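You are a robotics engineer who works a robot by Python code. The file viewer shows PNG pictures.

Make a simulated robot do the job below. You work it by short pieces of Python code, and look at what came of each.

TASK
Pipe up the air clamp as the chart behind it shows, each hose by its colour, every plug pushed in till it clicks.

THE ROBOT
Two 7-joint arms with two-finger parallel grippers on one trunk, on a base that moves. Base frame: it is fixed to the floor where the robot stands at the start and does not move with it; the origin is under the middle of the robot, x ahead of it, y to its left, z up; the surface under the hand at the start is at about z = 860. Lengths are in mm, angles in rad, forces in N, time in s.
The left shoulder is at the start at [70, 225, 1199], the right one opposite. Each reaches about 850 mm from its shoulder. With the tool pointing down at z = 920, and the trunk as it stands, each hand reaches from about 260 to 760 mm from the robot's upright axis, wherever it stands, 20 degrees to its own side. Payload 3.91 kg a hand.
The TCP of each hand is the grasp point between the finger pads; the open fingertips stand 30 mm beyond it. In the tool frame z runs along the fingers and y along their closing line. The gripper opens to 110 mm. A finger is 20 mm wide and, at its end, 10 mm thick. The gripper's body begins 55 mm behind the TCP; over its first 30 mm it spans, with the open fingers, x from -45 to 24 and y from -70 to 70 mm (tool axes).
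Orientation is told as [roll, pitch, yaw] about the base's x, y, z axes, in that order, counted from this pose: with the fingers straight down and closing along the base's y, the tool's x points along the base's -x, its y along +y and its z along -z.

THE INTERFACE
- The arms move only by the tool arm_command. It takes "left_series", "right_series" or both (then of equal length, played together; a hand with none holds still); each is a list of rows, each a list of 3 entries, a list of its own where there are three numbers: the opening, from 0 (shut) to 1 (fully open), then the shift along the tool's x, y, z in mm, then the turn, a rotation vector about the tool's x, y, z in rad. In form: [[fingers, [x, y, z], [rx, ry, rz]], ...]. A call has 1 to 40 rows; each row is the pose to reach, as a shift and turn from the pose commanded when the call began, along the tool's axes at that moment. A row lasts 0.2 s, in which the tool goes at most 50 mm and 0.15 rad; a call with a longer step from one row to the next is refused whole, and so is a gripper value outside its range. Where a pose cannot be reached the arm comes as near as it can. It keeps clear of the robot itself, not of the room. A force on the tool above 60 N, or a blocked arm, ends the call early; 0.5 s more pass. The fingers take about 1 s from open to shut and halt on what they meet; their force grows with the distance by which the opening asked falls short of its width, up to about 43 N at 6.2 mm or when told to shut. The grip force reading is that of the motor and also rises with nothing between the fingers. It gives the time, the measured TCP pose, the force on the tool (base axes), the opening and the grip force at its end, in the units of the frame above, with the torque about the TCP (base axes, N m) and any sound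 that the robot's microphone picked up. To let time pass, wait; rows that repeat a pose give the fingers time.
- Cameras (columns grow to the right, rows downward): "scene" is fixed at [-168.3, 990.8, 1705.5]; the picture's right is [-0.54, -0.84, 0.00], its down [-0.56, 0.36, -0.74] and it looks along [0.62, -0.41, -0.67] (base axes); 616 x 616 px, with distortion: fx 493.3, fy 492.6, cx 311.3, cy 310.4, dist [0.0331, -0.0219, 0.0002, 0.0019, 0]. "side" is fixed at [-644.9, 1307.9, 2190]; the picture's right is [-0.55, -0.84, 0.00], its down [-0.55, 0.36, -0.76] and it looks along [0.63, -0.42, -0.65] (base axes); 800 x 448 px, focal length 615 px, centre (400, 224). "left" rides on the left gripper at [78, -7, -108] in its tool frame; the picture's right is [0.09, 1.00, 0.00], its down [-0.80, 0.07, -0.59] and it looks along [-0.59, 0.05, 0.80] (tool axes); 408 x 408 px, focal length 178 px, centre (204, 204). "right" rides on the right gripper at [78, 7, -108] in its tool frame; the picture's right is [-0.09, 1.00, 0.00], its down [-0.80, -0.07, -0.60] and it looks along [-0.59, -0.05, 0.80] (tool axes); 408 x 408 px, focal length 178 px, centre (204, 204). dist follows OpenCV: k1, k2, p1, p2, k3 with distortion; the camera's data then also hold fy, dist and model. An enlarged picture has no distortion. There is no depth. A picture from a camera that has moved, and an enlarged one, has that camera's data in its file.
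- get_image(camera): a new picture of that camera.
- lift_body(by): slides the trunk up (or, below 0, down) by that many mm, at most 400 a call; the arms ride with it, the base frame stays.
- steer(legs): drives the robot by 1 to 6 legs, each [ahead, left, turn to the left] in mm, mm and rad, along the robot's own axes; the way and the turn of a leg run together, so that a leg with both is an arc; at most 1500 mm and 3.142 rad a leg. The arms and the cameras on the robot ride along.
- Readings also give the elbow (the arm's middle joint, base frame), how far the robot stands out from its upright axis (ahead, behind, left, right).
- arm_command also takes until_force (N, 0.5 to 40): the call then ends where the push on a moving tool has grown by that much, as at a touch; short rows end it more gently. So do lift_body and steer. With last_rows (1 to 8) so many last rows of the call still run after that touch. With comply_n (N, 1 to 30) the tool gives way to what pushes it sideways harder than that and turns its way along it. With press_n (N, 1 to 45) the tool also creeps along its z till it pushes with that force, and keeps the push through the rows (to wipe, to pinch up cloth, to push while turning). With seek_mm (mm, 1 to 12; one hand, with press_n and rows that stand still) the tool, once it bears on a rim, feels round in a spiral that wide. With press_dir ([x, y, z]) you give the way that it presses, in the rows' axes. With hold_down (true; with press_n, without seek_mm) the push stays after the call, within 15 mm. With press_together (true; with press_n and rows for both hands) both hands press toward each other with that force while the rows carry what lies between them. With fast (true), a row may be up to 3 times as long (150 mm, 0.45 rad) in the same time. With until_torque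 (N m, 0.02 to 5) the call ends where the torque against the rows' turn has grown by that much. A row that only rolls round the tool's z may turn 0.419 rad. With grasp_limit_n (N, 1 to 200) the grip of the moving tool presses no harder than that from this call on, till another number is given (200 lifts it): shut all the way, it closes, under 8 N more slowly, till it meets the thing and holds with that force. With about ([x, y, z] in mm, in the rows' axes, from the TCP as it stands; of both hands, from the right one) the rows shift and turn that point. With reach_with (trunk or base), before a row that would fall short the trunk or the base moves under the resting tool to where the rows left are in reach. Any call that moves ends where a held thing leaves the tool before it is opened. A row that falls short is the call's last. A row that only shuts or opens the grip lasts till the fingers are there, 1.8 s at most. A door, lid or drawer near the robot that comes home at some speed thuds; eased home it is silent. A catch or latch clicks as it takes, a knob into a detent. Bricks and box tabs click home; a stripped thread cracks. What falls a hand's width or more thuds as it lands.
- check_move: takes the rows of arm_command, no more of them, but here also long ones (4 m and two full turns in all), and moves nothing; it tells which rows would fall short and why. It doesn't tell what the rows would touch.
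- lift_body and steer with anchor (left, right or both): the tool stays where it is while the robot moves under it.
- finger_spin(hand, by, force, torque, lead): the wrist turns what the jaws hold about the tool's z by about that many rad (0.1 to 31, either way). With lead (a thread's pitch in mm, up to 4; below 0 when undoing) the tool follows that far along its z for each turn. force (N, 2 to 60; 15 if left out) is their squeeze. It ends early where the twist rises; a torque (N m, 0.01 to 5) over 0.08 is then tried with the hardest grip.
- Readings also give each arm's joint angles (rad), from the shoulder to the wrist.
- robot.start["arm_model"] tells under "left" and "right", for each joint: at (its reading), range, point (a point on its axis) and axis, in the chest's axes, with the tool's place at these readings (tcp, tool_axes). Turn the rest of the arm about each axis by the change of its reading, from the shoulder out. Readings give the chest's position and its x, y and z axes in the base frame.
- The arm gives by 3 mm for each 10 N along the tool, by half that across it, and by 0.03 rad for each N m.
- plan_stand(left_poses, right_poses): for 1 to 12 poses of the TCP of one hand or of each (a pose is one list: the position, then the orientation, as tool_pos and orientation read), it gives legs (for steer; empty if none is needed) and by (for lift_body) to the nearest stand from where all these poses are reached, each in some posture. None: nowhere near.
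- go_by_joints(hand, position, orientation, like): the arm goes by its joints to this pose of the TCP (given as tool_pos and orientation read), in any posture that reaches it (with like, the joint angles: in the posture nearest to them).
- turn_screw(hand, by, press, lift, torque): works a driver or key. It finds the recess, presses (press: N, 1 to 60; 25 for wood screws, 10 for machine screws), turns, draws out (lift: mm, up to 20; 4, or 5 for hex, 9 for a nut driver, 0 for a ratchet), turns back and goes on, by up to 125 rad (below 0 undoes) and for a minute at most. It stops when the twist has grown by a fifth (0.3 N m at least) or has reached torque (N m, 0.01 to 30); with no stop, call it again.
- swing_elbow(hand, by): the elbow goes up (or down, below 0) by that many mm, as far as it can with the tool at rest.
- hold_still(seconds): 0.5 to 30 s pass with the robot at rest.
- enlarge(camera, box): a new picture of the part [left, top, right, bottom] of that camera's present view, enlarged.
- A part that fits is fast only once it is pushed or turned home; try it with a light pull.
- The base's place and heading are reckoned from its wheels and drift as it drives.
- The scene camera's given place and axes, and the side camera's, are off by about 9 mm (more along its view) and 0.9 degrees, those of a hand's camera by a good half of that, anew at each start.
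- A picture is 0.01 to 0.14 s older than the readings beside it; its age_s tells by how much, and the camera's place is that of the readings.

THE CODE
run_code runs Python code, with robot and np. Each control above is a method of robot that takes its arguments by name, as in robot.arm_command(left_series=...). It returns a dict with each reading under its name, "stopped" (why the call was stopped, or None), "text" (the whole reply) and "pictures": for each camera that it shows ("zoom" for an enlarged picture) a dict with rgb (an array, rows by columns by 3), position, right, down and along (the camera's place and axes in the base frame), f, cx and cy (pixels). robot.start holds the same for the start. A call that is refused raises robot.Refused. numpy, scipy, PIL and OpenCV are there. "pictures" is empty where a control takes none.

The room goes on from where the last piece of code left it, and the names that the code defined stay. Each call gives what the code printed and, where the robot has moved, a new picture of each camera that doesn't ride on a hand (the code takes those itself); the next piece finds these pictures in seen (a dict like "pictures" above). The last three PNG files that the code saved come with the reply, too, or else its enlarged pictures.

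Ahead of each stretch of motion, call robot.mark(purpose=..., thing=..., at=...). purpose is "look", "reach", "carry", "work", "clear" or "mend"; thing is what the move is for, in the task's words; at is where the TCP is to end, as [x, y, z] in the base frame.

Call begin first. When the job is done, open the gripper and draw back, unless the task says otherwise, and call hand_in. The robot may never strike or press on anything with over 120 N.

Request:
begin()

```text
The code runs in /workdir/runs/start0.
time: 0.0
left_tool_pos: [352.8, 443.5, 1203.3]
left_orientation: [-0.003, 0.003, -0.001]
left_contact_force: [-0.7, -0.6, -0.6]
left_ft_torque: [0.0, 0.0, -0.01]
left_grip_width: 110.0
left_gripper_force: 0.0
left_joint angles: [0.155, 2.513, -0.037, 1.815, -1.464, 0.939, 1.772]
left_elbow: [52.3, 400.7, 1439.1]
right_tool_pos: [438.2, 69.8, 1210.7]
right_orientation: [-0.003, 0.003, 0.001]
right_contact_force: [0.2, 0.5, -0.8]
right_ft_torque: [0.03, 0.03, 0.01]
right_grip_width: 110.1
right_gripper_force: 0.1
right_joint angles: [2.761, -0.141, -2.251, 1.449, -0.749, 1.26, -2.986]
right_elbow: [189.6, -164.9, 1469.3]
trunk travel left (down, up): [-694.0, 246.0]
robot x, y, heading: [-4.8, 1.1, -0.001]
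stands out: [483.0, 265.0, 513.0, 285.0]
chest position: [4.0, 3.3, 1199.5]
chest axes: [[1.0, 0.0, -0.0029], [0.0, 1.0, -0.0021], [0.0029, 0.0021, 1.0]]
at 0 s; pictures: scene, side
```

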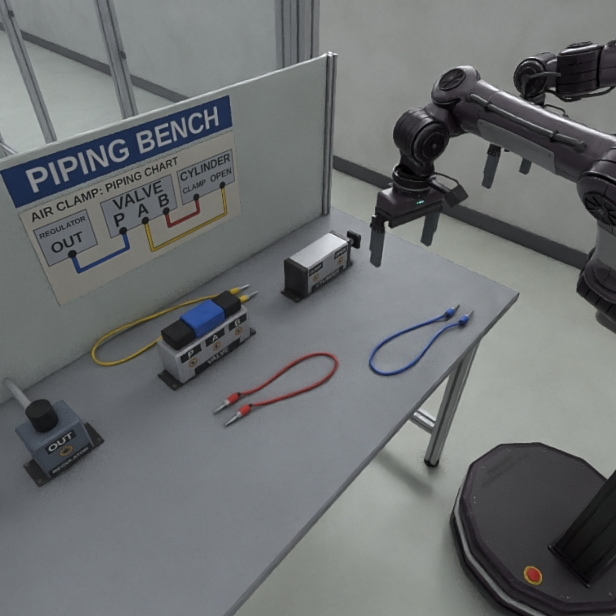

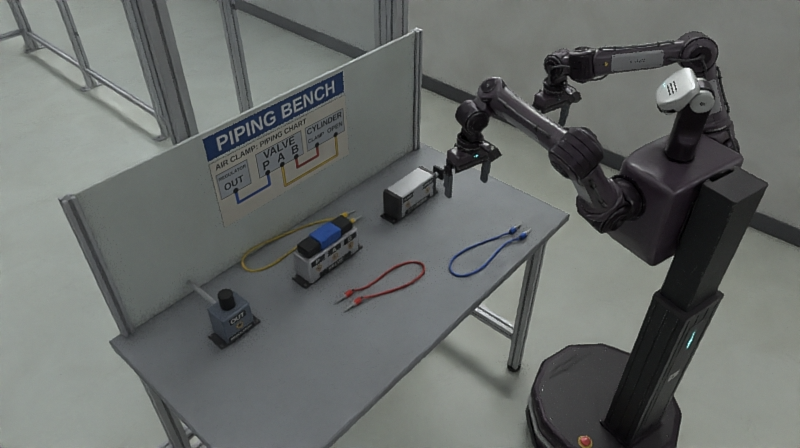

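```python
print(robot.start.keys())
print(robot.start['arm_model'])
from PIL import Image
def save(p,name):
    Image.fromarray(np.asarray(p['rgb']).astype('uint8')).save(name)
Z={}
for n,b in [('chart',[0,90,250,340]),('valve',[140,270,280,410]),('cyl',[265,210,375,320])]:
    r=robot.enlarge(camera='scene',box=b)
    Z[n]=r['pictures']['zoom']
    print(r['text'])
    print({k:v for k,v in Z[n].items() if k!='rgb'}, Z[n]['rgb'].shape)
    save(Z[n],n+'.png')
```

```text
dict_keys(['stopped', 'text', 'time', 'left_tool_pos', 'left_orientation', 'left_contact_force', 'left_ft_torque', 'left_grip_width', 'left_gripper_force', 'left_joint angles', 'left_elbow', 'right_tool_pos', 'right_orientation', 'right_contact_force', 'right_ft_torque', 'right_grip_width', 'right_gripper_force', 'right_joint angles', 'right_elbow', 'trunk travel left (down, up)', 'robot x, y, heading', 'stands out', 'chest position', 'chest axes', 'pictures', 'arm_model'])
{'left': {'at': [0.15603, 2.51258, -0.03613, 1.81444, -1.46346, 0.93864, 1.77099], 'range': [[-1.15192, 2.96706], [-0.40143, 2.56563], [-2.56563, 2.56563], [0.03491, 2.51327], [-1.46608, 1.46608], [-2.00713, 2.00713], [-3.00197, 3.00197]], 'point': [[66.5, 152.5, 0.7], [66.5, 222.5, 0.9], [55.0, 275.3, 72.8], [47.9, 399.1, 243.5], [332.9, 378.2, 242.7], [345.1, 437.7, 198.6], [345.4, 437.9, 143.6]], 'axis': [[0.0, -1.0, -0.0021], [0.9874, -0.0003, 0.1583], [0.128, -0.5867, -0.7996], [0.0575, 0.8093, -0.5846], [-0.1146, -0.5763, -0.8092], [-0.9799, 0.1995, -0.0034], [-0.0041, -0.0033, 1.0]], 'slides': [False, False, False, False, False, False, False], 'tcp': [345.9, 438.3, 8.6], 'tool_axes': [[-1.0, 0.0007, -0.0041], [0.0006, 1.0, 0.0033], [0.0041, 0.0033, -1.0]]}, 'right': {'at': [2.76041, -0.14137, -2.25078, 1.44932, -0.7491, 1.26048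, -2.98591], 'range': [[-1.15192, 2.96706], [-0.40143, 2.56563], [-2.56563, 2.56563], [0.03491, 2.51327], [-1.46608, 1.46608], [-2.00713, 2.00713], [-3.00197, 3.00197]], 'point': [[66.5, -157.5, 0.1], [66.5, -227.5, -0.1], [99.4, -215.0, 82.7], [187.1, -170.4, 269.4], [359.5, 53.2, 226.2], [430.2, 64.4, 203.7], [430.5, 64.6, 148.7]], 'axis': [[0.0, -1.0, -0.0021], [0.9293, 0.0008, -0.3693], [0.3656, 0.139, 0.9204], [-0.7553, 0.6221, 0.2061], [0.297, 0.0446, 0.9538], [-0.1553, 0.9879, 0.0022], [0.0048, 0.003, -1.0]], 'slides': [False, False, False, False, False, False, False], 'tcp': [431.1, 65.0, 13.7], 'tool_axes': [[-1.0, -0.0002, -0.0048], [-0.0002, 1.0, 0.003], [0.0048, 0.003, -1.0]]}}
2.47 times; it has an f, cx and cy of its own
{'position': array([-168.3,  990.8, 1705.5]), 'right': array([-0.5449, -0.8385,  0.    ]), 'down': array([-0.5598,  0.3638, -0.7445]), 'along': array([ 0.6242, -0.4057, -0.6677]), 'f': 1219.5, 'cx': 766.0, 'cy': 542.7, 'age_s': 0.12} (616, 616, 3)
4.40 times; it has an f, cx and cy of its own
{'position': array([-168.3,  990.8, 1705.5]), 'right': array([-0.5449, -0.8385,  0.    ]), 'down': array([-0.5598,  0.3638, -0.7445]), 'along': array([ 0.6242, -0.4057, -0.6677]), 'f': 2168.6, 'cx': 752.7, 'cy': 177.9, 'age_s': 0.12} (616, 616, 3)
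5.60 times; it has an f, cx and cy of its own
{'position': array([-168.3,  990.8, 1705.5]), 'right': array([-0.5449, -0.8385,  0.    ]), 'down': array([-0.5598,  0.3638, -0.7445]), 'along': array([ 0.6242, -0.4057, -0.6677]), 'f': 2761.9, 'cx': 259.5, 'cy': 562.3, 'age_s': 0.12} (616, 616, 3)
at 0 s; pictures: chart.png, valve.png, cyl.png
```

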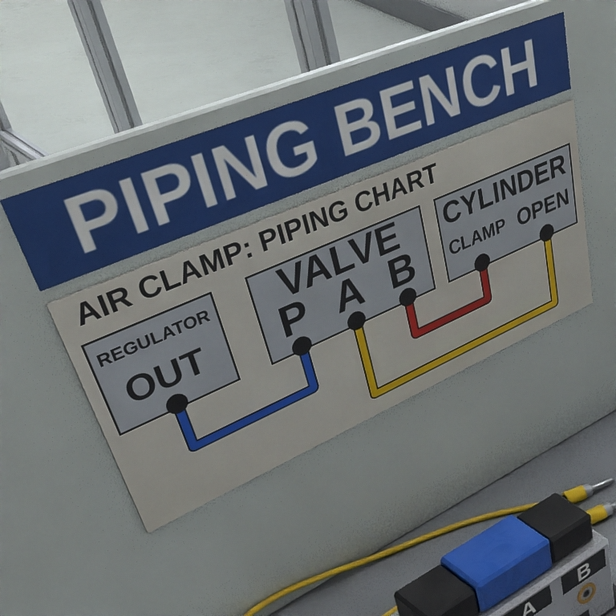

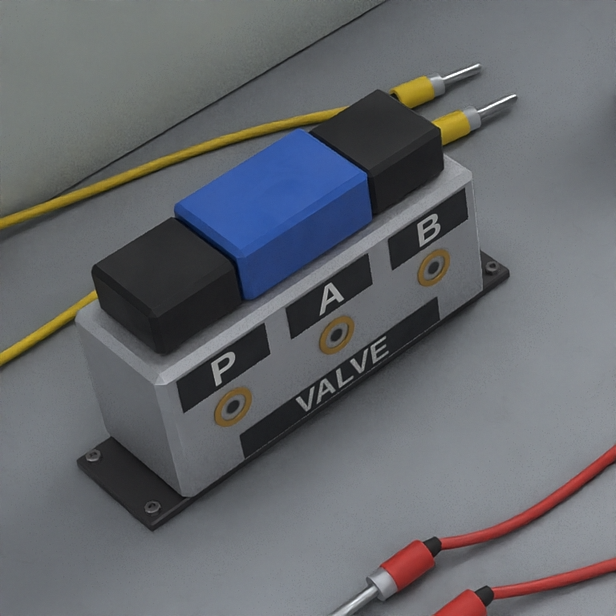

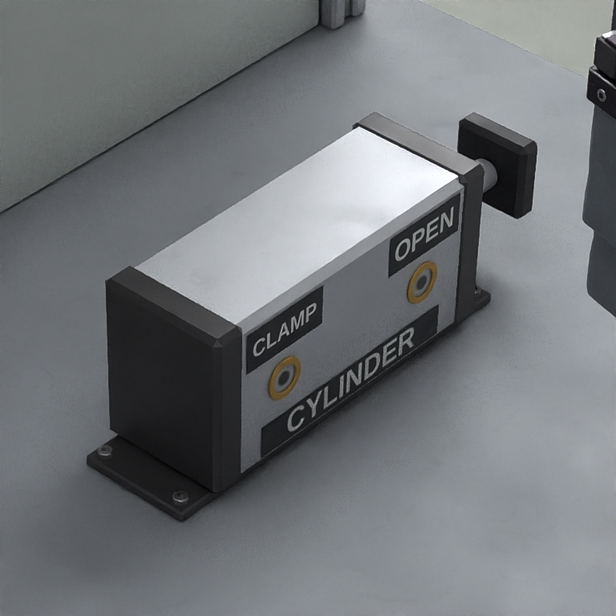

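```python
for n,b in [('reg',[5,380,115,490]),('red',[200,330,350,480]),('blue',[360,280,490,410])]:
    r=robot.enlarge(camera='scene',box=b)
    Z[n]=r['pictures']['zoom']
    save(Z[n],n+'.png')
print({k:{a:b for a,b in v.items() if a!='rgb'} for k,v in robot.start['pictures'].items()})
```

```text
{'scene': {'position': array([-168.3,  990.8, 1705.5]), 'right': array([-0.5449, -0.8385,  0.    ]), 'down': array([-0.5598,  0.3638, -0.7445]), 'along': array([ 0.6242, -0.4057, -0.6677]), 'f': 493.3, 'cx': 311.3, 'cy': 310.4, 'fy': 492.6, 'dist': array([ 0.0331, -0.0219,  0.0002,  0.0019,  0.    ]), 'model': 'radial', 'age_s': 0.12}, 'right': {'position': array([ 361.6,   77.2, 1317.1]), 'right': array([ 0.0872,  0.9961, -0.0015]), 'down': array([ 0.8014, -0.0693,  0.5941]), 'along': array([ 0.5917, -0.0531, -0.8044]), 'f': 177.5, 'cx': 204.0, 'cy': 204.0, 'age_s': 0.021}, 'left': {'position': array([ 273.6,  437.1, 1312.6]), 'right': array([-0.0881,  0.9961, -0.0014]), 'down': array([0.802 , 0.0718, 0.5929]), 'along': array([ 0.5907,  0.0512, -0.8052]), 'f': 177.5, 'cx': 204.0, 'cy': 204.0, 'age_s': 0.016}, 'side': {'position': array([-644.9, 1307.9, 2190. ]), 'right': array([-0.5479, -0.8365,  0.    ]), 'down': array([-0.5459,  0.3576, -0.7577]), 'along': array([ 0.6338, -0.4152, -0.6526]), 'f': 615.4, 'cx': 400.0, 'cy': 224.0, 'age_s': 0.058}}
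at 0 s; pictures: reg.png, red.png, blue.png
```

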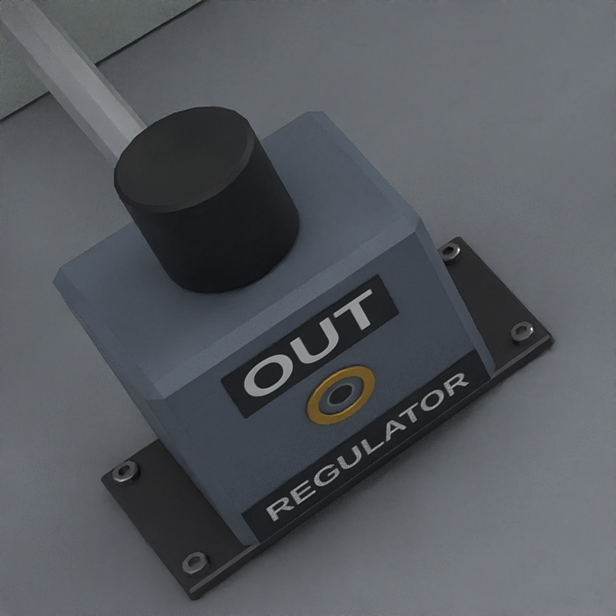

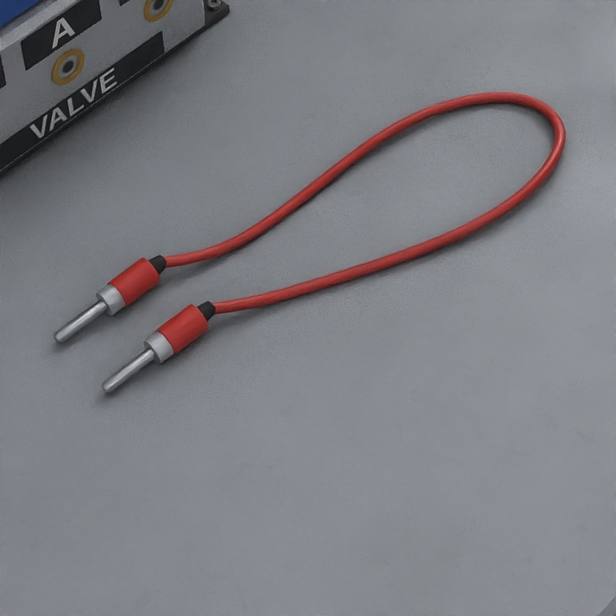

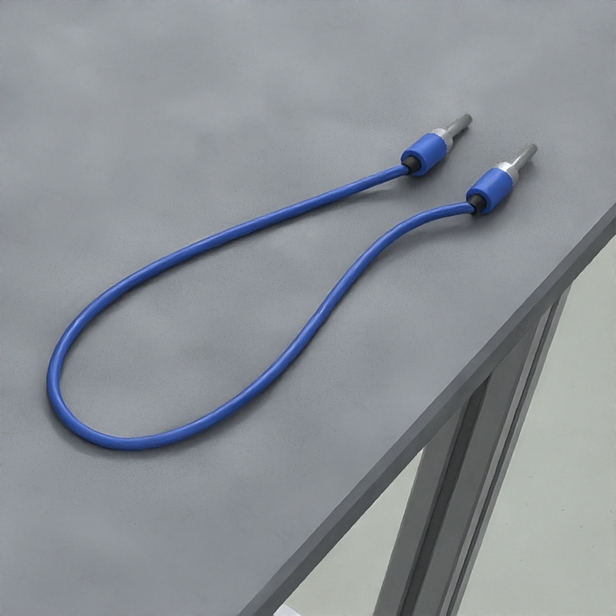

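```python
for c in ['left','right']:
    r=robot.get_image(camera=c)
    Z[c+'0']=r['pictures'][c]
    print({a:b for a,b in Z[c+'0'].items() if a!='rgb'})
    Image.fromarray(Z[c+'0']['rgb']).resize((816,816),Image.LANCZOS).save(c+'0.png')
```

```text
{'position': array([ 273.6,  437.1, 1312.6]), 'right': array([-0.0881,  0.9961, -0.0014]), 'down': array([0.802 , 0.0718, 0.5929]), 'along': array([ 0.5907,  0.0512, -0.8052]), 'f': 177.5, 'cx': 204.0, 'cy': 204.0, 'age_s': 0.016}
{'position': array([ 361.6,   77.2, 1317.1]), 'right': array([ 0.0872,  0.9961, -0.0015]), 'down': array([ 0.8014, -0.0693,  0.5941]), 'along': array([ 0.5917, -0.0531, -0.8044]), 'f': 177.5, 'cx': 204.0, 'cy': 204.0, 'age_s': 0.021}
at 0 s; pictures: left0.png, right0.png
```

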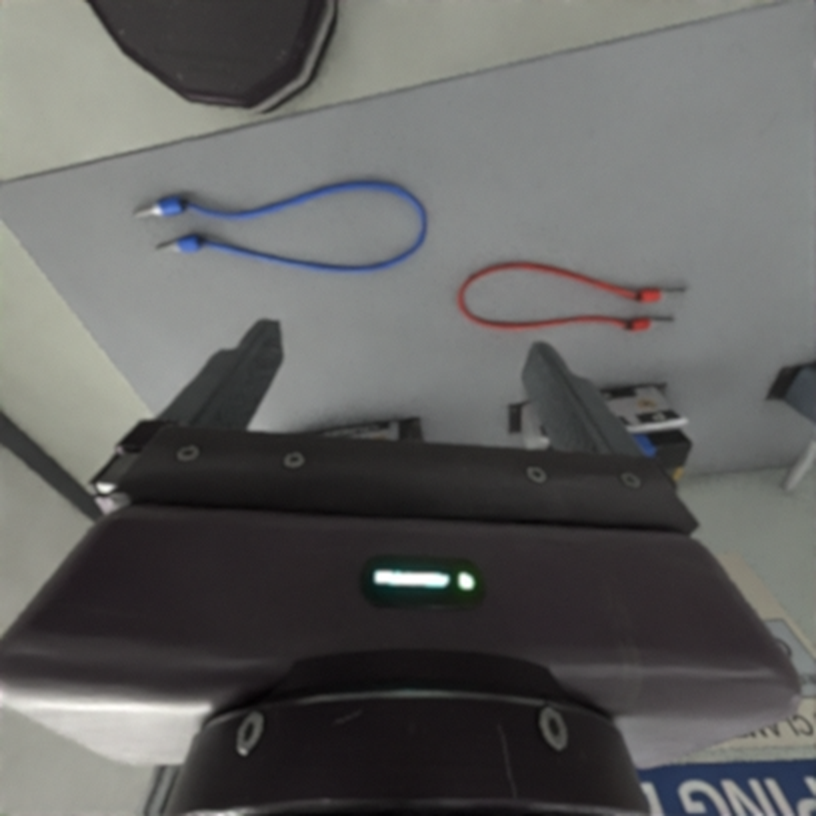

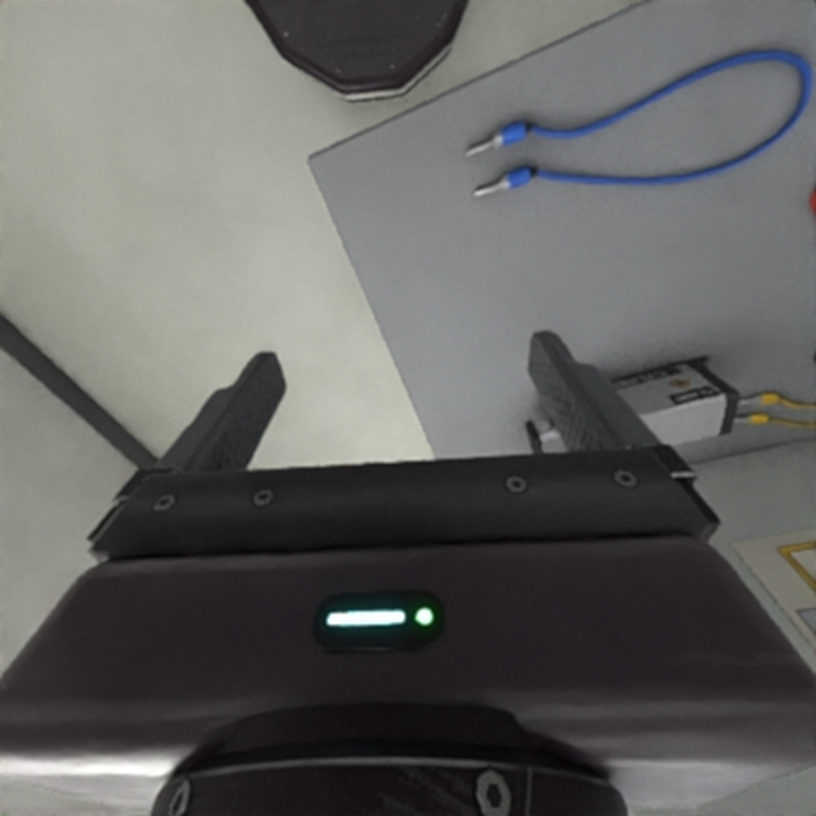

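```python
import cv2
def ray(p,u,v):
    if 'dist' in p and p.get('dist') is not None:
        K=np.array([[p['f'],0,p['cx']],[0,p.get('fy',p['f']),p['cy']],[0,0,1]])
        x,y=cv2.undistortPoints(np.array([[[u,v]]],float),K,np.array(p['dist']))[0,0]
    else:
        x=(u-p['cx'])/p['f']; y=(v-p['cy'])/p['f']
    d=np.array(p['along'])+x*np.array(p['right'])+y*np.array(p['down'])
    return np.array(p['position'],float),d/np.linalg.norm(d)
def onz(p,u,v,z):
    o,d=ray(p,u,v); return o+d*(z-o[2])/d[2]
def proj(p,X):
    q=np.array(X,float)-p['position']; z=q@p['along']
    return np.array([p['cx']+p['f']*(q@p['right'])/z,p['cy']+p['f']*(q@p['down'])/z])
def tri(obs):
    A=np.zeros((3,3));b=np.zeros(3);rs=[]
    for p,u,v in obs:
        o,d=ray(p,u,v);M=np.eye(3)-np.outer(d,d);A+=M;b+=M@o;rs.append((o,M))
    X=np.linalg.solve(A,b)
    return X,[round(float(np.linalg.norm(M@(X-o))),1) for o,M in rs]
np.set_printoptions(precision=2,suppress=True)
print('red tips',onz(Z['red'],58,339,868),onz(Z['red'],106,389,868))
print('blue tips',onz(Z['blue'],469,118,868),onz(Z['blue'],534,148,868))
print('yel tips',onz(Z['valve'],480,67,868),onz(Z['valve'],516,98,868))
print('valve bolts',[onz(Z['valve'],*q,865) for q in [(93,456),(152,508),(492,267)]])
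print('cyl bolts',[onz(Z['cyl'],*q,865) for q in [(104,451),(180,497)]])
print('reg bolts',[onz(Z['reg'],*q,865) for q in [(125,470),(195,562),(522,330),(450,251)]])
S=robot.start['pictures']
print('table corner',onz(S['scene'],519,293,860), onz(S['scene'],226,614,860))
def zoom(cam,box,name):
    r=robot.enlarge(camera=cam,box=[int(round(x)) for x in box]); Z[name]=r['pictures']['zoom']; save(Z[name],name+'.png'); return Z[name]
zoom('left',[55,75,125,145],'Lblue');zoom('left',[290,120,360,190],'Lred');zoom('right',[220,45,290,115],'Rblue')
print(Z['Lblue']['rgb'].shape)
```

```text
red tips [459.25 822.19 868.  ] [418.9  815.02 868.  ]
blue tips [426.13 152.88 868.  ] [389.68 141.5  868.  ]
yel tips [791.2  566.66 868.  ] [752.96 562.31 868.  ]
valve bolts [array([622.64, 876.3 , 865.  ]), array([574.16, 863.75, 865.  ]), array([634.18, 641.8 , 865.  ])]
cyl bolts [array([724.58, 498.98, 865.  ]), array([676.11, 486.36, 865.  ])]
reg bolts [array([ 545.51, 1165.73,  865.  ]), array([ 496.99, 1152.77,  865.  ]), array([ 528.11, 1038.25,  865.  ]), array([ 575.82, 1050.86,  865.  ])]
table corner [380.14 -22.51 860.  ] [115.12 961.18 860.  ]
(408, 408, 3)
at 0 s; pictures: Lblue.png, Lred.png, Rblue.png
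```

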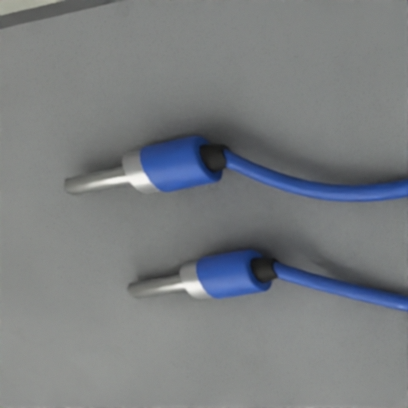

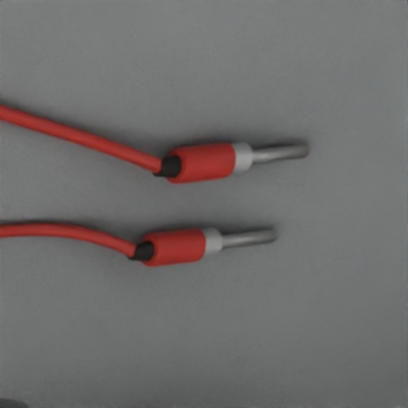

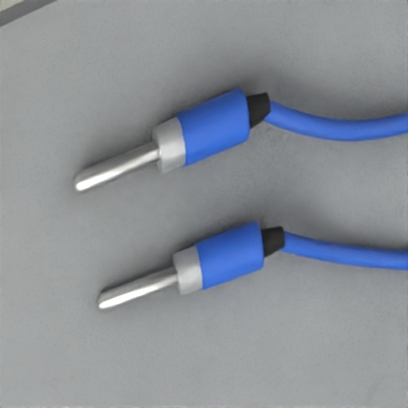

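```python
zoom('right',[335,165,405,235],'Ryel');zoom('left',[280,175,350,245],'Lvalve');zoom('right',[295,160,365,230],'Rcyl')
zoom('left',[150,185,220,255],'Lcyl');zoom('left',[338,160,408,230],'Lreg');zoom('left',[230,180,300,250],'Lvalve2')
def mosaic(names,fn,cols=3,sc=1):
    ims=[Image.fromarray(Z[n]['rgb']) for n in names]
    if sc!=1: ims=[i.resize((int(i.width*sc),int(i.height*sc)),Image.LANCZOS) for i in ims]
    w=max(i.width for i in ims);h=max(i.height for i in ims)
    M=Image.new('RGB',(w*min(cols,len(ims)),h*((len(ims)+cols-1)//cols)))
    for k,i in enumerate(ims): M.paste(i,(w*(k%cols),h*(k//cols)))
    M.save(fn)
def zoom(cam,box,name,sv=False):
    r=robot.enlarge(camera=cam,box=[int(round(x)) for x in box]); Z[name]=r['pictures']['zoom']
    if sv: save(Z[name],name+'.png')
    return Z[name]
zoom('side',[270,195,430,325],'Dvalve',True)
zoom('scene',[180,245,285,350],'yel',True)
mosaic(['Ryel','Lvalve','Rcyl','Lcyl','Lreg','Lvalve2'],'m.png')
```

```text
at 0 s; pictures: Dvalve.png, yel.png, m.png
```

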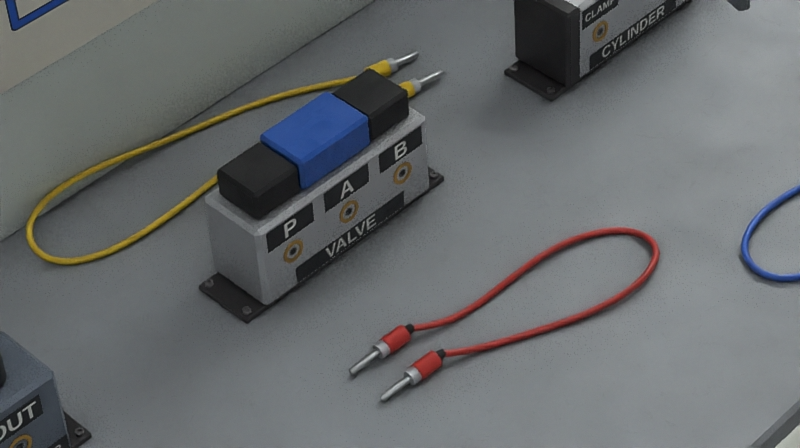

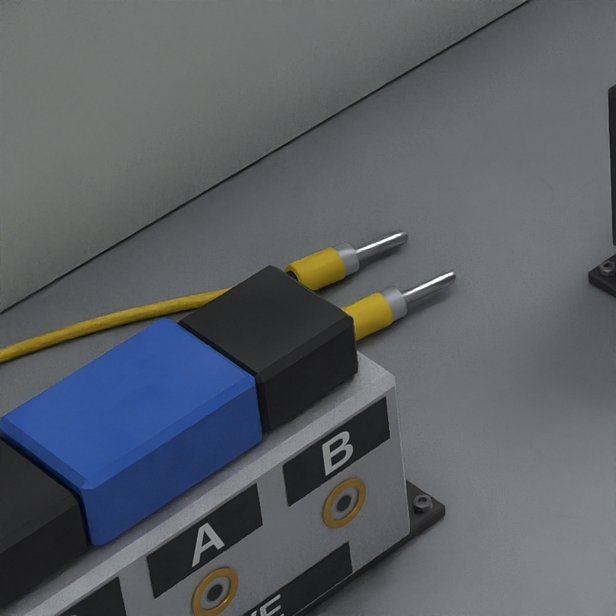

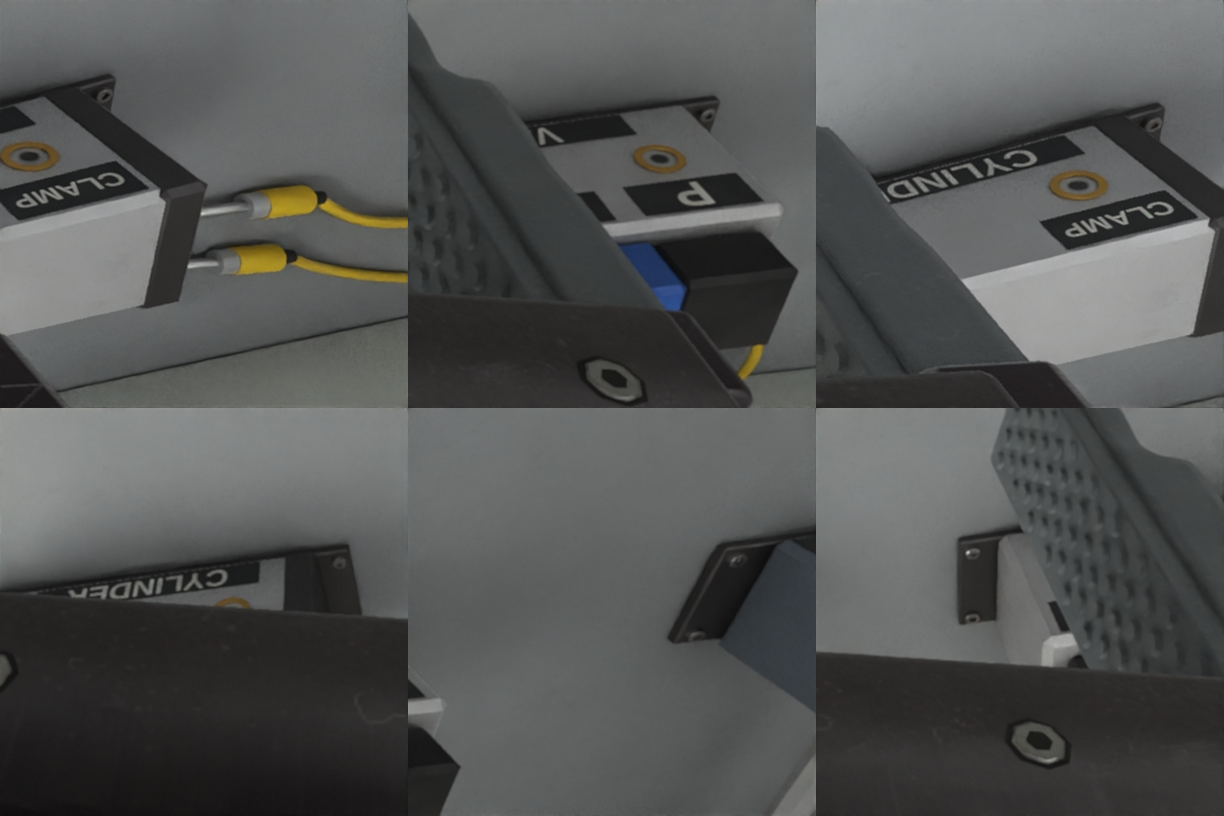

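```python
zoom('side',[370,150,504,225],'Dcyl',True)
zoom('side',[170,280,304,355],'Dreg',True)
zoom('side',[440,200,574,275],'Dblue',True)
```

```text
at 0 s; pictures: Dcyl.png, Dreg.png, Dblue.png
```

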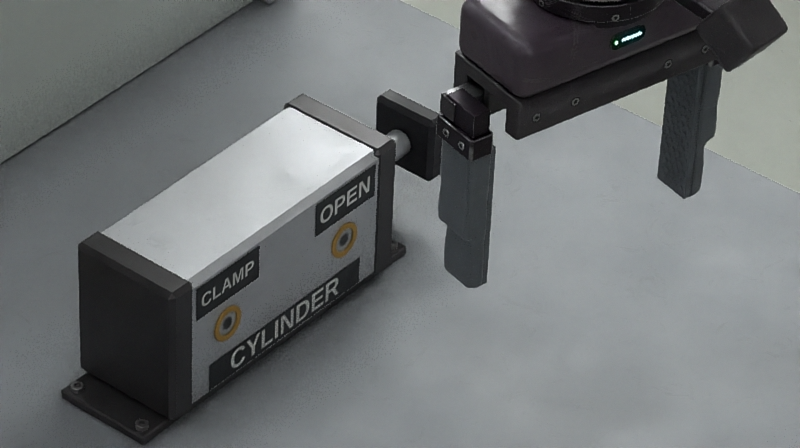

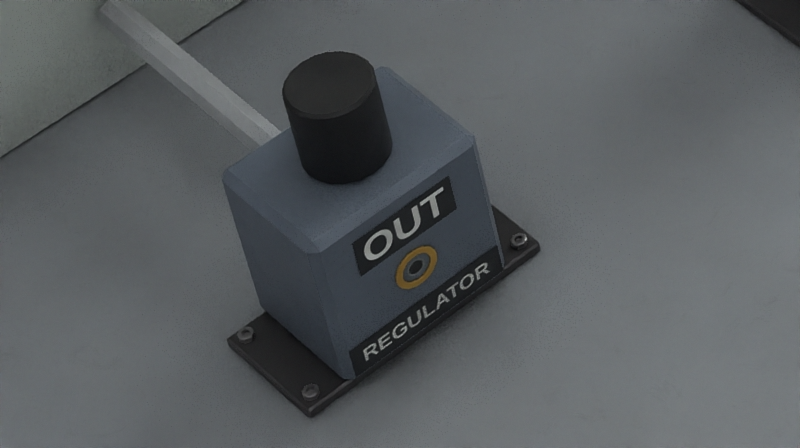

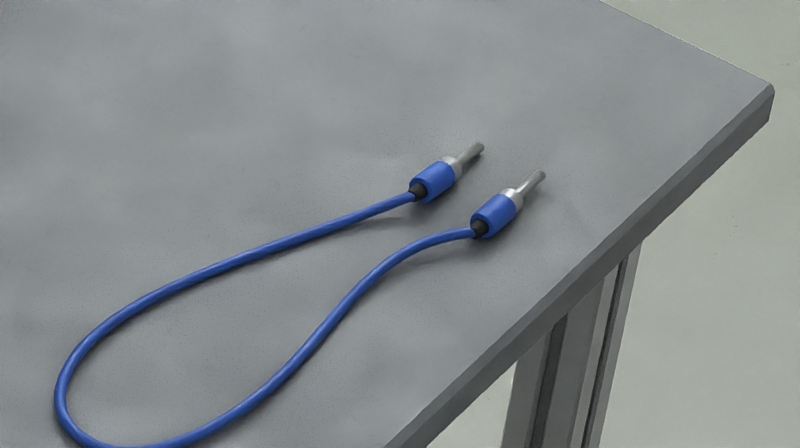

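```python
from scipy.optimize import least_squares
from scipy.spatial.transform import Rotation as Rot
CAM={}
for n in ['chart','valve','cyl','reg','red','blue','yel']: CAM[n]='scene'
for n in Z:
    if n[0]=='D': CAM[n]='side'
    if n[0]=='L' or n=='left0': CAM[n]='left'
    if n[0]=='R' or n=='right0': CAM[n]='right'
OBS={
'r1t':[('red',58,339),('Dvalve',351,373),('Lred',277,234)],
'r2t':[('red',106,389),('Dvalve',382,399),('Lred',309,150)],
'r1r':[('red',164,262),('Dvalve',413,328),('Lred',133,251)],
'r2r':[('red',213,308),('Dvalve',444,353),('Lred',158,167)],
'b1t':[('blue',469,118),('Dblue',482,146),('Lblue',129,290),('Rblue',98,302)],
'b2t':[('blue',534,148),('Dblue',543,174),('Lblue',65,186),('Rblue',75,184)],
'b1r':[('blue',408,168),('Dblue',413,195),('Lblue',276,269),('Rblue',284,238)],
'b2r':[('blue',473,207),('Dblue',474,232),('Lblue',226,157),('Rblue',269,105)],
'P':[('valve',233,406),('Dvalve',293,250),('Lvalve',251,158)],
'A':[('valve',336,334),('Dvalve',349,211)],
'B':[('valve',433,267),('Dvalve',402,173)],
'CLAMP':[('cyl',284,377),('Dcyl',228,323),('Rcyl',263,185)],
'OPEN':[('cyl',422,283),('Dcyl',344,239)],
'OUT':[('reg',341,394),('Dreg',416,267)],
'vfl':[('valve',152,508),('Dvalve',247,310),('Lvalve',299,116)],
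'vrl':[('valve',93,456),('Dvalve',210,284)],
'vfr':[('valve',492,267),('Dvalve',437,177),('Lvalve2',156,145)],
'cfl':[('cyl',180,497),('Dcyl',141,425),('Lcyl',339,155),('Rcyl',337,125)],
'crl':[('cyl',104,451),('Dcyl',76,386)],
'gfl':[('reg',195,562),('Dreg',310,391)],
'grl':[('reg',125,470),('Dreg',246,334)],
'gfr':[('reg',522,330),('Dreg',519,239),('Lreg',329,152)],
'grr':[('reg',450,251),('Lreg',289,228)],
'y1t':[('yel',406,237),('Dvalve',417,55)],
'y2t':[('yel',454,276),('Dvalve',442,73)],
'y1c':[('yel',318,268),('Ryel',262,259)],
'y2c':[('yel',367,315),('Ryel',292,201)],
}
cams=['scene','side','left','right']
def corr(p,c):
    Rm=np.array([p['right'],p['down'],p['along']]).T
    R2=Rm@Rot.from_rotvec(c[:3]).as_matrix()
    q=dict(p);q['right'],q['down'],q['along']=R2.T;q['position']=p['position']+Rm@c[3:]
    return q
def bundle(OBS,groups,extra=None):
    names=list(OBS)
    X0=[onz(Z[OBS[n][0][0]],*OBS[n][0][1:],880) for n in names]
    def res(x):
        C={c:x[6*i:6*i+6] for i,c in enumerate(cams)}
        X={n:x[24+3*i:27+3*i] for i,n in enumerate(names)}
        r=[];cache={}
        for n in names:
            for im,u,v in OBS[n]:
                if im not in cache: cache[im]=corr(Z[im],C[CAM[im]])
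                r+=list((proj(cache[im],X[n])-[u,v])/1.2)
        for c in cams:
            k=1 if c in('scene','side') else .55
            r+=list(C[c][:3]/(k*np.radians(.55)))+list(C[c][3:]/(k*np.array([5,5,8])))
        for g,s in groups:
            zs=np.array([X[n][2] for n in g]); r+=list((zs-zs.mean())/s)
        if extra: r+=list(extra(X,C))
        return np.array(r)
    x0=np.concatenate([np.zeros(24)]+X0)
    s=least_squares(res,x0,x_scale=np.array(([.01]*3+[5]*3)*4+[5]*(3*len(names))),loss='soft_l1',f_scale=2)
    x=s.x
    return {c:x[6*i:6*i+6] for i,c in enumerate(cams)},{n:x[24+3*i:27+3*i] for i,n in enumerate(names)},s
groups=[(['vfl','vrl','vfr','cfl','crl','gfl','grl','gfr','grr'],.3),(['P','A','B'],.2),(['CLAMP','OPEN'],.2),(['r1t','r2t','b1t','b2t','y1t','y2t','y1c','y2c','r1r','r2r','b1r','b2r'],1.5)]
C,X,s=bundle(OBS,groups)
print(s.cost,len(s.fun))
for c in C: print(c,np.degrees(C[c][:3]),C[c][3:])
for n in X: print(n,X[n])
```

```text
32.81211204263299 196
scene [-0.74  0.74 -0.68] [ 0.87  2.81 -0.11]
side [-0.46  0.12 -0.16] [-2.42  2.09  2.11]
left [-0.54  0.25  0.09] [-0.83  3.03 -0.75]
right [ 0.21 -0.06 -0.31] [-0.3  -1.71 -1.27]
r1t [436.34 816.17 859.61]
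r2t [397.32 808.89 859.59]
r1r [448.91 750.47 862.8 ]
r2r [409.55 743.06 863.23]
b1t [406.21 143.9  859.26]
b2t [368.62 134.07 861.97]
b1r [390.78 209.05 866.13]
b2r [352.16 199.55 864.46]
P [547.88 808.05 902.46]
A [565.26 745.26 902.46]
B [582.1  682.43 902.46]
CLAMP [650.63 425.34 902.52]
OPEN [676.66 328.67 902.52]
OUT [ 473.59 1084.25  902.42]
vfl [546.2  857.87 859.75]
vrl [592.29 870.51 859.79]
vfr [604.46 638.19 859.75]
cfl [646.54 484.87 859.7 ]
crl [693.6  497.81 859.78]
gfl [ 469.58 1143.63  859.78]
grl [ 516.43 1156.13  859.77]
gfr [ 500.03 1030.47  859.82]
grr [ 546.18 1042.96  859.89]
y1t [757.2  565.85 862.25]
y2t [721.46 560.33 862.37]
y1c [757.24 609.67 863.35]
y2c [717.47 605.78 863.41]
at 0 s; pictures: none, as the robot has not moved
```

```python
pp=np.array([X[k] for k in ['OUT','P','A','B','CLAMP','OPEN']])
d=np.linalg.svd(pp[:,:2]-pp[:,:2].mean(0))[2][0]; d*=np.sign(d[1])
TH=np.arctan2(-d[0],d[1]);print(np.degrees(TH))
def Rz(a): return Rot.from_rotvec([0,0,a]).as_matrix()
def T(p): return Rz(TH).T@np.array(p,float)
def Bf(p): return Rz(TH)@np.array(p,float)
for n in X: print(n,T(X[n]))
def cz(n): return corr(Z[n],C[CAM[n]])
zt=854
print('wall',[T(onz(cz('yel'),*q,zt)) for q in [(0,313),(528,1)]],[T(onz(cz('Ryel'),*q,zt)) for q in [(60,389),(406,316)]],T(onz(cz('Dreg'),0,157,zt)))
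sc=corr(S['scene'],C['scene'])
print('front edge',T(onz(cz('Dblue'),770,84,zt)),T(onz(cz('Dblue'),385,445,zt)),T(onz(sc,226,614,zt)))
def onu(p,u,v,uu):
    o,d=ray(p,u,v);o=T(o);d=T(d);return o+d*(uu-o[0])/d[0]
print('valve body top front',onu(cz('valve'),172,384,740),onu(cz('valve'),470,182,740))
for nm,a,b in [('blue top fl',(238,251),(297,160)),('blue top fr',(367,175),(365,117)),('blue top rl',(176,204),(263,136)),('black top fl',(157,318),(252,196))]:
    P_,e=tri([(cz('valve'),*a),(cz('Dvalve'),*b)]);print(nm,T(P_),e,onu(cz('valve'),*a,748))
print('black fl', T(tri([(cz('valve'),157,318),(cz('Lvalve'),388,270)])[0]))
print('blue fl', T(tri([(cz('valve'),238,253),(cz('Lvalve'),275,287)])[0]))
print('cyl top',onu(cz('cyl'),243,332,740), T(tri([(cz('cyl'),220,342),(cz('Ryel'),204,187)])[0]))
print('reg top',onu(cz('reg'),168,400,740),onu(cz('reg'),183,158,770))
for nm,pts in dict(yellow=[(229,291),(210,298),(190,302),(160,313),(130,325),(105,337),(94,350),(96,361),(110,364),(130,358),(160,339)],red=[(240,394),(255,390),(275,377),(295,361),(315,354),(330,354),(337,362),(333,373),(318,385),(290,395),(270,402),(252,405)],blue=[(446,315),(420,325),(395,335),(378,346),(371,360),(374,370),(387,374),(405,368),(420,356),(432,341),(445,328),(460,324)]).items():
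    Q=np.array([T(onz(sc,*q,zt+4)) for q in pts]);print(nm,Q[:,:2].round().tolist(),np.linalg.norm(np.diff(Q,axis=0),axis=1).sum())
print('leg',T(onz(sc,432,463,0)))
```

```text
15.034881509294737
r1t [633.12 675.05 859.61]
r2t [593.55 678.13 859.59]
r1r [628.22 608.33 862.8 ]
r2r [588.29 611.39 863.23]
b1t [429.63  33.6  859.26]
b2t [390.78  33.86 861.97]
b1r [431.63 100.53 866.13]
b2r [391.87 101.37 864.46]
P [738.74 638.27 902.46]
A [739.24 573.11 902.46]
B [739.2  508.07 902.46]
CLAMP [738.69 242.   902.52]
OPEN [738.76 141.89 902.52]
OUT [738.64 924.29 902.42]
vfl [750.04 686.82 859.75]
vrl [797.83 687.07 859.79]
vfr [749.32 459.54 859.75]
cfl [750.19 300.56 859.7 ]
crl [798.99 300.85 859.78]
gfl [750.18 982.67 859.78]
grl [798.66 982.59 859.77]
gfr [750.22 865.49 859.82]
grr [798.04 865.58 859.89]
y1t [878.06 350.05 862.25]
y2t [842.12 354.   862.37]
y1c [889.47 392.37 863.35]
y2c [850.05 398.93 863.41]
wall [array([977.68, 501.78, 854.  ]), array([977.42, 174.33, 854.  ])] [array([974.99, 304.58, 854.  ]), array([976.56, 488.85, 854.  ])] [979.11 996.23 854.  ]
front edge [ 341.52 -124.56  854.  ] [341.78 254.43 854.  ] [339.75 897.31 854.  ]
valve body top front [740.   666.24 940.32] [740.   477.51 941.39]
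blue top fl [759.61 606.62 972.41] [0.7, 0.7] [748.   613.4  984.17]
blue top fr [765.76 522.31 961.31] [0.8, 0.8] [748.   534.87 979.85]
blue top rl [787.98 617.42 991.12] [0.4, 0.4] [ 748.    639.49 1032.53]
black top fl [766.69 652.13 957.27] [1.6, 1.6] [748.   661.56 975.69]
black fl [749.52 660.99 975.18]
blue fl [750.35 611.88 978.85]
cyl top [740.   269.88 944.08] [740.19 285.   947.09]
reg top [740.   964.78 945.86] [ 770.    925.23 1000.85]
yellow [[904.0, 399.0], [918.0, 451.0], [943.0, 495.0], [965.0, 572.0], [982.0, 646.0], [989.0, 708.0], [971.0, 748.0], [937.0, 762.0], [906.0, 746.0], [889.0, 706.0], [890.0, 625.0]] 563.0196678682958
red [[630.0, 607.0], [615.0, 578.0], [608.0, 523.0], [608.0, 459.0], [589.0, 412.0], [564.0, 389.0], [536.0, 397.0], [522.0, 428.0], [524.0, 476.0], [550.0, 537.0], [568.0, 578.0], [591.0, 609.0]] 497.6239354101299
blue [[435.0, 89.0], [463.0, 165.0], [489.0, 235.0], [497.0, 293.0], [483.0, 339.0], [460.0, 359.0], [432.0, 348.0], [412.0, 306.0], [407.0, 252.0], [413.0, 192.0], [413.0, 132.0], [393.0, 94.0]] 585.8313308281964
leg [393.82 -69.18   0.  ]
at 0 s; pictures: none, as the robot has not moved
```

```python
AM=robot.start['arm_model']
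def rod(a,t):
    K=np.array([[0,-a[2],a[1]],[a[2],0,-a[0]],[-a[1],a[0],0]]);return np.eye(3)+np.sin(t)*K+(1-np.cos(t))*K@K
AMn={h:dict(ax=[np.array(a)/np.linalg.norm(a) for a in AM[h]['axis']],pt=np.array(AM[h]['point']),at=np.array(AM[h]['at']),rg=np.array(AM[h]['range']),tcp=np.array(AM[h]['tcp']),R=np.array(AM[h]['tool_axes']).T) for h in AM}
def fk(h,q):
    m=AMn[h];R=np.eye(3);t=np.zeros(3);pts=[];axs=[]
    for i in range(7):
        pts.append(R@m['pt'][i]+t);axs.append(R@m['ax'][i])
        Ri=rod(m['ax'][i],q[i]-m['at'][i]);t=t+R@(m['pt'][i]-Ri@m['pt'][i]);R=R@Ri
    return R@m['tcp']+t,R@m['R'],np.array(pts),np.array(axs)
R0=np.diag([-1.,1,-1])
def ori2R(o): return Rot.from_euler('xyz',o).as_matrix()@R0
def R2ori(R): return Rot.from_matrix(R@R0).as_euler('xyz')
def RT(yaw,tilt,roll=0): return ori2R([np.radians(roll),-np.radians(tilt),np.radians(yaw)])
def ik(h,p,R,q0,it=60,center=0.05):
    m=AMn[h];q=np.array(q0,float);mid=m['rg'].mean(1);half=(m['rg'][:,1]-m['rg'][:,0])/2
    for k in range(it):
        t,Rc,pts,axs=fk(h,q)
        e=np.concatenate([(p-t)/300,Rot.from_matrix(R@Rc.T).as_rotvec()])
        J=np.vstack([np.cross(axs,t-pts).T/300,axs.T])
        free=np.ones(7)
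        for _ in range(3):
            Jf=J*free
            Ji=Jf.T@np.linalg.inv(Jf@Jf.T+1e-3*np.eye(6))
            g=-((q-mid)/half)**5*center*(k<it-10)*free
            dq=Ji@e+(np.eye(7)-Ji@Jf)@g
            dq*=min(1,.3/max(1e-9,abs(dq).max()))
            bad=((q+dq>m['rg'][:,1])&(q>=m['rg'][:,1]-1e-6))|((q+dq<m['rg'][:,0])&(q<=m['rg'][:,0]+1e-6))
            if not bad.any():break
            free[bad]=0
        q=np.clip(q+dq,m['rg'][:,0],m['rg'][:,1])
    return q,np.linalg.norm(e[:3])*300,np.linalg.norm(e[3:]),pts
print(RT(0,15))
def simpath(h,poses,base,zc=1199,q=None):
    q=AMn[h]['at'].copy() if q is None else q
    for nm,p,yaw,tilt in poses:
        p=np.array(p,float)-[base[0],base[1],zc];R=RT(yaw,tilt)
        t0,Rc,_,_=fk(h,q);rv=Rot.from_matrix(R@Rc.T).as_rotvec()
        for s_ in np.linspace(0,1,9)[1:]:
            q,ep,er,pts=ik(h,t0+(p-t0)*s_,Rot.from_rotvec(rv*s_).as_matrix()@Rc,q,it=25)
        print(h,nm,q,round(ep,1),round(er,3),'elbow',(pts[3]+[base[0],base[1],zc]).round())
for base in [(170,480)]:
    simpath('left',[('r2',(590,625,887),86,15),('B',(712,508,927),0,15),('r1',(630,625,887),86,15),('CLAMP',(712,242,927),0,15),('y1',(889,400,887),-105,15),('A',(712,573,927),0,15),('b1',(500,500,887),-45,15),('OUT',(712,924,927),0,15)],base)
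    simpath('right',[('r1',(630,625,887),86,15),('CLAMP',(712,242,927),0,15),('y2',(850,405,887),-100,15),('OPEN',(712,142,927),0,15),('y1',(889,400,887),-105,15),('A',(712,573,927),0,15),('b2',(391,85,887),-90,15),('P',(712,638,927),0,15)],base)
```

```text
[[-0.97  0.    0.26]
 [ 0.    1.    0.  ]
 [-0.26  0.   -0.97]]
left r2 [-1.15  2.57  0.61  1.12 -1.47  0.91  3.  ] 233.9 0.681 elbow [ 478.  856. 1291.]
left B [-1.15  2.57  1.05  1.89 -0.94 -0.01  2.85] 72.2 0.172 elbow [ 479.  851. 1298.]
left r1 [-1.15  2.57  0.87  1.23 -1.47  0.62  3.  ] 191.0 0.698 elbow [ 479.  853. 1295.]
left CLAMP [-1.15  2.57  1.06  2.07 -0.6  -0.12  3.  ] 261.2 0.428 elbow [ 478.  850. 1302.]
left y1 [-1.15  2.57  1.01  1.63 -0.69  0.35  0.99] 217.7 0.428 elbow [ 479.  853. 1294.]
left A [-1.15  2.57  1.    1.83 -0.98  0.01  2.79] 36.7 0.09 elbow [ 479.  852. 1297.]
left b1 [-1.15  2.57  0.96  2.36 -0.81 -0.2   2.43] 37.9 0.083 elbow [ 479.  852. 1296.]
left OUT [-0.84  2.18  0.38  1.55 -0.78  0.28  2.11] 0.0 0.0 elbow [ 381.  944. 1306.]
right r1 [ 2.57 -0.4  -2.57  1.62  0.53  0.72 -3.  ] 162.9 0.672 elbow [ 412.  379. 1408.]
right CLAMP [ 2.28  0.28 -2.57  1.96 -0.79  0.03 -3.  ] 73.4 0.277 elbow [ 468.  179. 1376.]
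right y2 [ 1.65 -0.28 -2.57  0.52 -1.26  0.85 -2.11] 69.9 0.107 elbow [ 512.  368. 1167.]
right OPEN [ 2.25  0.44 -2.57  2.03 -0.96 -0.14 -3.  ] 109.9 0.424 elbow [ 461.  133. 1359.]
right y1 [ 1.61 -0.26 -2.57  0.42 -1.24  0.83 -2.09] 86.5 0.13 elbow [ 512.  364. 1157.]
right A [ 2.07 -0.33 -2.39  1.28 -0.74  0.45 -3.  ] 0.0 0.0 elbow [ 488.  363. 1321.]
right b2 [ 2.07  1.41 -2.57  2.51 -1.47 -0.52 -2.04] 56.0 0.041 elbow [ 295.  -42. 1211.]
right P [ 2.01 -0.4  -2.31  1.16 -0.8   0.43 -3.  ] 16.8 0.056 elbow [ 487.  383. 1303.]
at 0 s; pictures: none, as the robot has not moved
```

```python
import time
rng=np.random.default_rng(0)
def margin(h,q): 
    rg=AMn[h]['rg'];return min((q-rg[:,0]).min(),(rg[:,1]-q).min())
def allik(h,p,R,n=25):
    rg=AMn[h]['rg'];out=[]
    for i in range(n):
        q,ep,er,pts=ik(h,p,R,rng.uniform(rg[:,0],rg[:,1]),it=60,center=.2)
        if ep<1 and er<.01 and not any(abs(q-o[0]).max()<.4 for o in out): out.append((q,pts))
    return sorted(out,key=lambda o:-margin(h,o[0]))
t0=time.time()
for h in ['left','right']:
    t,R,pts,axs=fk(h,np.zeros(7));print(h,t,R,pts,axs,sep='\n')
base=(150,480)
for zc in [1199,1350]:
  for h,nm,p,yaw in [('left','r2',(590,625,887),86),('left','B',(712,508,927),0),('left','OUT',(712,924,927),0),('right','y2',(850,405,887),-100),('right','OPEN',(712,142,927),0),('right','b2',(391,85,887),-90)]:
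    o=allik(h,np.array(p)-[base[0],base[1],zc],RT(yaw,15))
    print(zc,h,nm)
    for q,pts in o[:4]: print('   ',q,round(margin(h,q),2),(pts[3]+[base[0],base[1],zc]).round())
print(time.time()-t0)
```

```text
left
[  68.95  224.22 -849.21]
[[-1. -0.  0.]
 [-0.  1.  0.]
 [-0.  0. -1.]]
[[  66.5   152.5     0.7 ]
 [  66.51  222.5     0.9 ]
 [  66.78  222.65  -89.04]
 [  87.39  223.09 -299.02]
 [  68.25  223.73 -584.14]
 [  68.47  223.82 -659.2 ]
 [  68.6   224.   -714.2 ]]
[[ 0. -1. -0.]
 [ 1.  0.  0.]
 [-0. -0.  1.]
 [ 0. -1. -0.]
 [ 1.  0.  0.]
 [ 0. -1. -0.]
 [-0. -0.  1.]]
right
[  68.92 -225.72 -850.02]
[[-1.  0.  0.]
 [ 0.  1.  0.]
 [-0.  0. -1.]]
[[  66.5  -157.5     0.1 ]
 [  66.48 -227.5     0.  ]
 [  66.74 -227.31  -89.97]
 [  87.36 -226.85 -299.99]
 [  68.24 -226.22 -584.98]
 [  68.43 -226.09 -660.02]
 [  68.56 -226.   -715.02]]
[[ 0. -1. -0.]
 [-1.  0. -0.]
 [ 0.  0. -1.]
 [ 0. -1. -0.]
 [-1. -0. -0.]
 [ 0. -1. -0.]
 [ 0.  0. -1.]]
1199 left r2
    [ 1.91  0.34 -2.2   1.82 -1.26  0.14 -1.82] 0.2 [ 492.  787. 1287.]
1199 left B
    [ 1.65  0.25 -1.75  1.39 -1.32 -0.13  2.71] 0.14 [ 511.  758. 1221.]
1199 left OUT
    [-0.91  2.24  0.41  1.46 -0.76  0.33  2.12] 0.24 [ 379.  933. 1304.]
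    [ 1.61  1.13 -1.7   1.35 -1.24 -0.02  1.79] 0.23 [ 362.  966. 1205.]
    [ 0.53  0.16  0.45  1.53  0.09 -1.84 -0.56] 0.16 [382. 760. 956.]
    [ 0.57  0.1   0.58  1.51 -0.32 -1.85 -0.28] 0.16 [392. 745. 960.]
1199 right y2
1199 right OPEN
    [ 1.64  1.01 -1.72  1.55 -1.26 -0.1   2.1 ] 0.21 [ 392.    9. 1207.]
    [-0.96  2.34  0.58  1.63 -0.83  0.2   2.36] 0.19 [ 404.   44. 1309.]
    [ 0.46 -0.    0.35  1.69 -0.24 -1.88 -0.11] 0.12 [366. 248. 938.]
    [ 0.43  0.13  0.14  1.69  0.32 -1.89 -0.47] 0.12 [358. 212. 937.]
1199 right b2
    [-0.02  1.94 -0.43  2.48 -1.2  -0.28 -2.3 ] 0.03 [ 236.  -31. 1298.]
    [-0.67  0.29  0.34  2.51  0.5  -1.94  1.  ] 0.0 [ 56. 160. 962.]
    [ 2.19 -0.32  2.42  2.51  0.49 -0.16 -1.87] 0.0 [ 461.  333. 1355.]
    [-0.37 -0.25  0.68  2.51 -0.44 -1.93  1.26] 0.0 [125. 314. 919.]
1350 left r2
    [ 0.11  0.16 -0.44  1.64 -0.23 -1.77  2.15] 0.24 [ 269.  744. 1058.]
    [ 0.19  0.25 -0.68  1.62  0.47 -1.78  1.67] 0.23 [ 287.  765. 1065.]
    [ 1.4   0.33 -2.06  1.48 -1.25 -0.22 -2.01] 0.21 [ 501.  783. 1295.]
1350 left B
    [ 0.47 -0.01 -0.45  1.27 -0.7  -1.44  1.13] 0.39 [ 370.  692. 1092.]
    [ 0.39 -0.05 -0.46  1.34 -0.22 -1.48  0.68] 0.35 [ 349.  680. 1082.]
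    [ 0.37 -0.1  -0.51  1.33  0.31 -1.47  0.2 ] 0.3 [ 342.  663. 1081.]
    [ 0.97  0.2  -1.15  1.11 -1.25 -0.81  2.16] 0.21 [ 467.  745. 1190.]
1350 left OUT
    [ 1.12  1.02 -1.44  1.14 -0.97 -0.12  1.63] 0.49 [ 375.  947. 1277.]
    [ 0.49  0.05  0.51  1.24  0.57 -1.44 -1.07] 0.45 [ 373.  726. 1095.]
    [ 0.6   0.01  0.56  1.15  0.95 -1.36 -1.48] 0.41 [ 401.  715. 1114.]
    [ 0.6   0.81 -0.4   1.05 -1.21 -0.62  1.23] 0.26 [ 352.  915. 1187.]
1350 right y2
1350 right OPEN
    [ 0.35  0.17  0.32  1.35 -0.99 -1.42  0.65] 0.47 [ 336.  197. 1080.]
    [ 1.16  0.92 -1.51  1.34 -1.   -0.27  1.9 ] 0.46 [ 398.   25. 1273.]
    [ 0.29  0.05  0.34  1.45 -0.42 -1.49  0.08] 0.45 [ 322.  231. 1069.]
    [ 0.36 -0.05  0.23  1.4   0.73 -1.46 -0.96] 0.35 [ 342.  263. 1077.]
1350 right b2
    [ 0.52  1.47 -1.32  2.11 -1.03 -0.69 -2.6 ] 0.4 [ 246.  -44. 1308.]
    [-0.62  0.14  0.14  2.12  0.86 -1.48  0.68] 0.39 [  61.  209. 1096.]
    [-0.62  0.03  0.5   2.14 -0.63 -1.47  1.82] 0.37 [  58.  235. 1095.]
    [ 0.06  1.44 -0.84  2.1  -1.07 -0.71 -2.63] 0.37 [ 233.  -43. 1297.]
4.225130081176758
at 0 s; pictures: none, as the robot has not moved
```

```python
sd=corr(S['side'],C['side'])
zoom('side',[420,140,800,448],'Dbody',True);CAM['Dbody']='side'
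zoom('scene',[380,340,616,616],'under',True);CAM['under']='scene'
zoom('side',[100,320,330,448],'Dleft',True);CAM['Dleft']='side'
def ony(p,u,v,y):
    o,d=ray(p,u,v); return o+d*(y-o[1])/d[1]
print('col foot',[ony(sc,*q,55) for q in [(553,546),(590,583)]],[ony(sd,*q,55) for q in [(603,428),(655,293),(690,315)]])
print('chest',[ony(sd,*q,150) for q in [(612,228),(650,264),(668,198),(624,160)]])
print('base',[onz(sc,*q,250) for q in [(455,505),(480,455),(525,443)]])
def pose(p,yaw,tilt=15): return list(Bf(p))+list(R2ori(Rz(TH)@RT(yaw,tilt)))
r=robot.plan_stand(left_poses=[pose((590,625,887),86),pose((712,508,927),0),pose((712,924,927),0),pose((889,400,887),-105)],right_poses=[pose((850,405,887),-100),pose((712,142,927),0),pose((391,85,887),-90),pose((712,638,927),0)])
print(r['text'])
```

```text
col foot [array([-61.96,  55.  , 232.55]), array([-179.84,   55.  ,  235.2 ])] [array([-62.29,  55.  , 194.85]), array([-52.24,  55.  , 895.73]), array([-164.  ,   55.  ,  910.81])]
chest [array([  79.18,  150.  , 1089.65]), array([ -56.15,  150.  , 1066.22]), array([ -39.52,  150.  , 1273.18]), array([ 103.  ,  150.  , 1298.53])]
base [array([173.49, 215.21, 250.  ]), array([251.89,  20.88, 250.  ]), array([ 202.91, -142.23,  250.  ])]
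legs: [[225.0, 600.0, 0.0], [0.0, 0.0, 0.262]]
by: 100.0
at 0 s; pictures: scene, side, Dbody.png, under.png, Dleft.png
```

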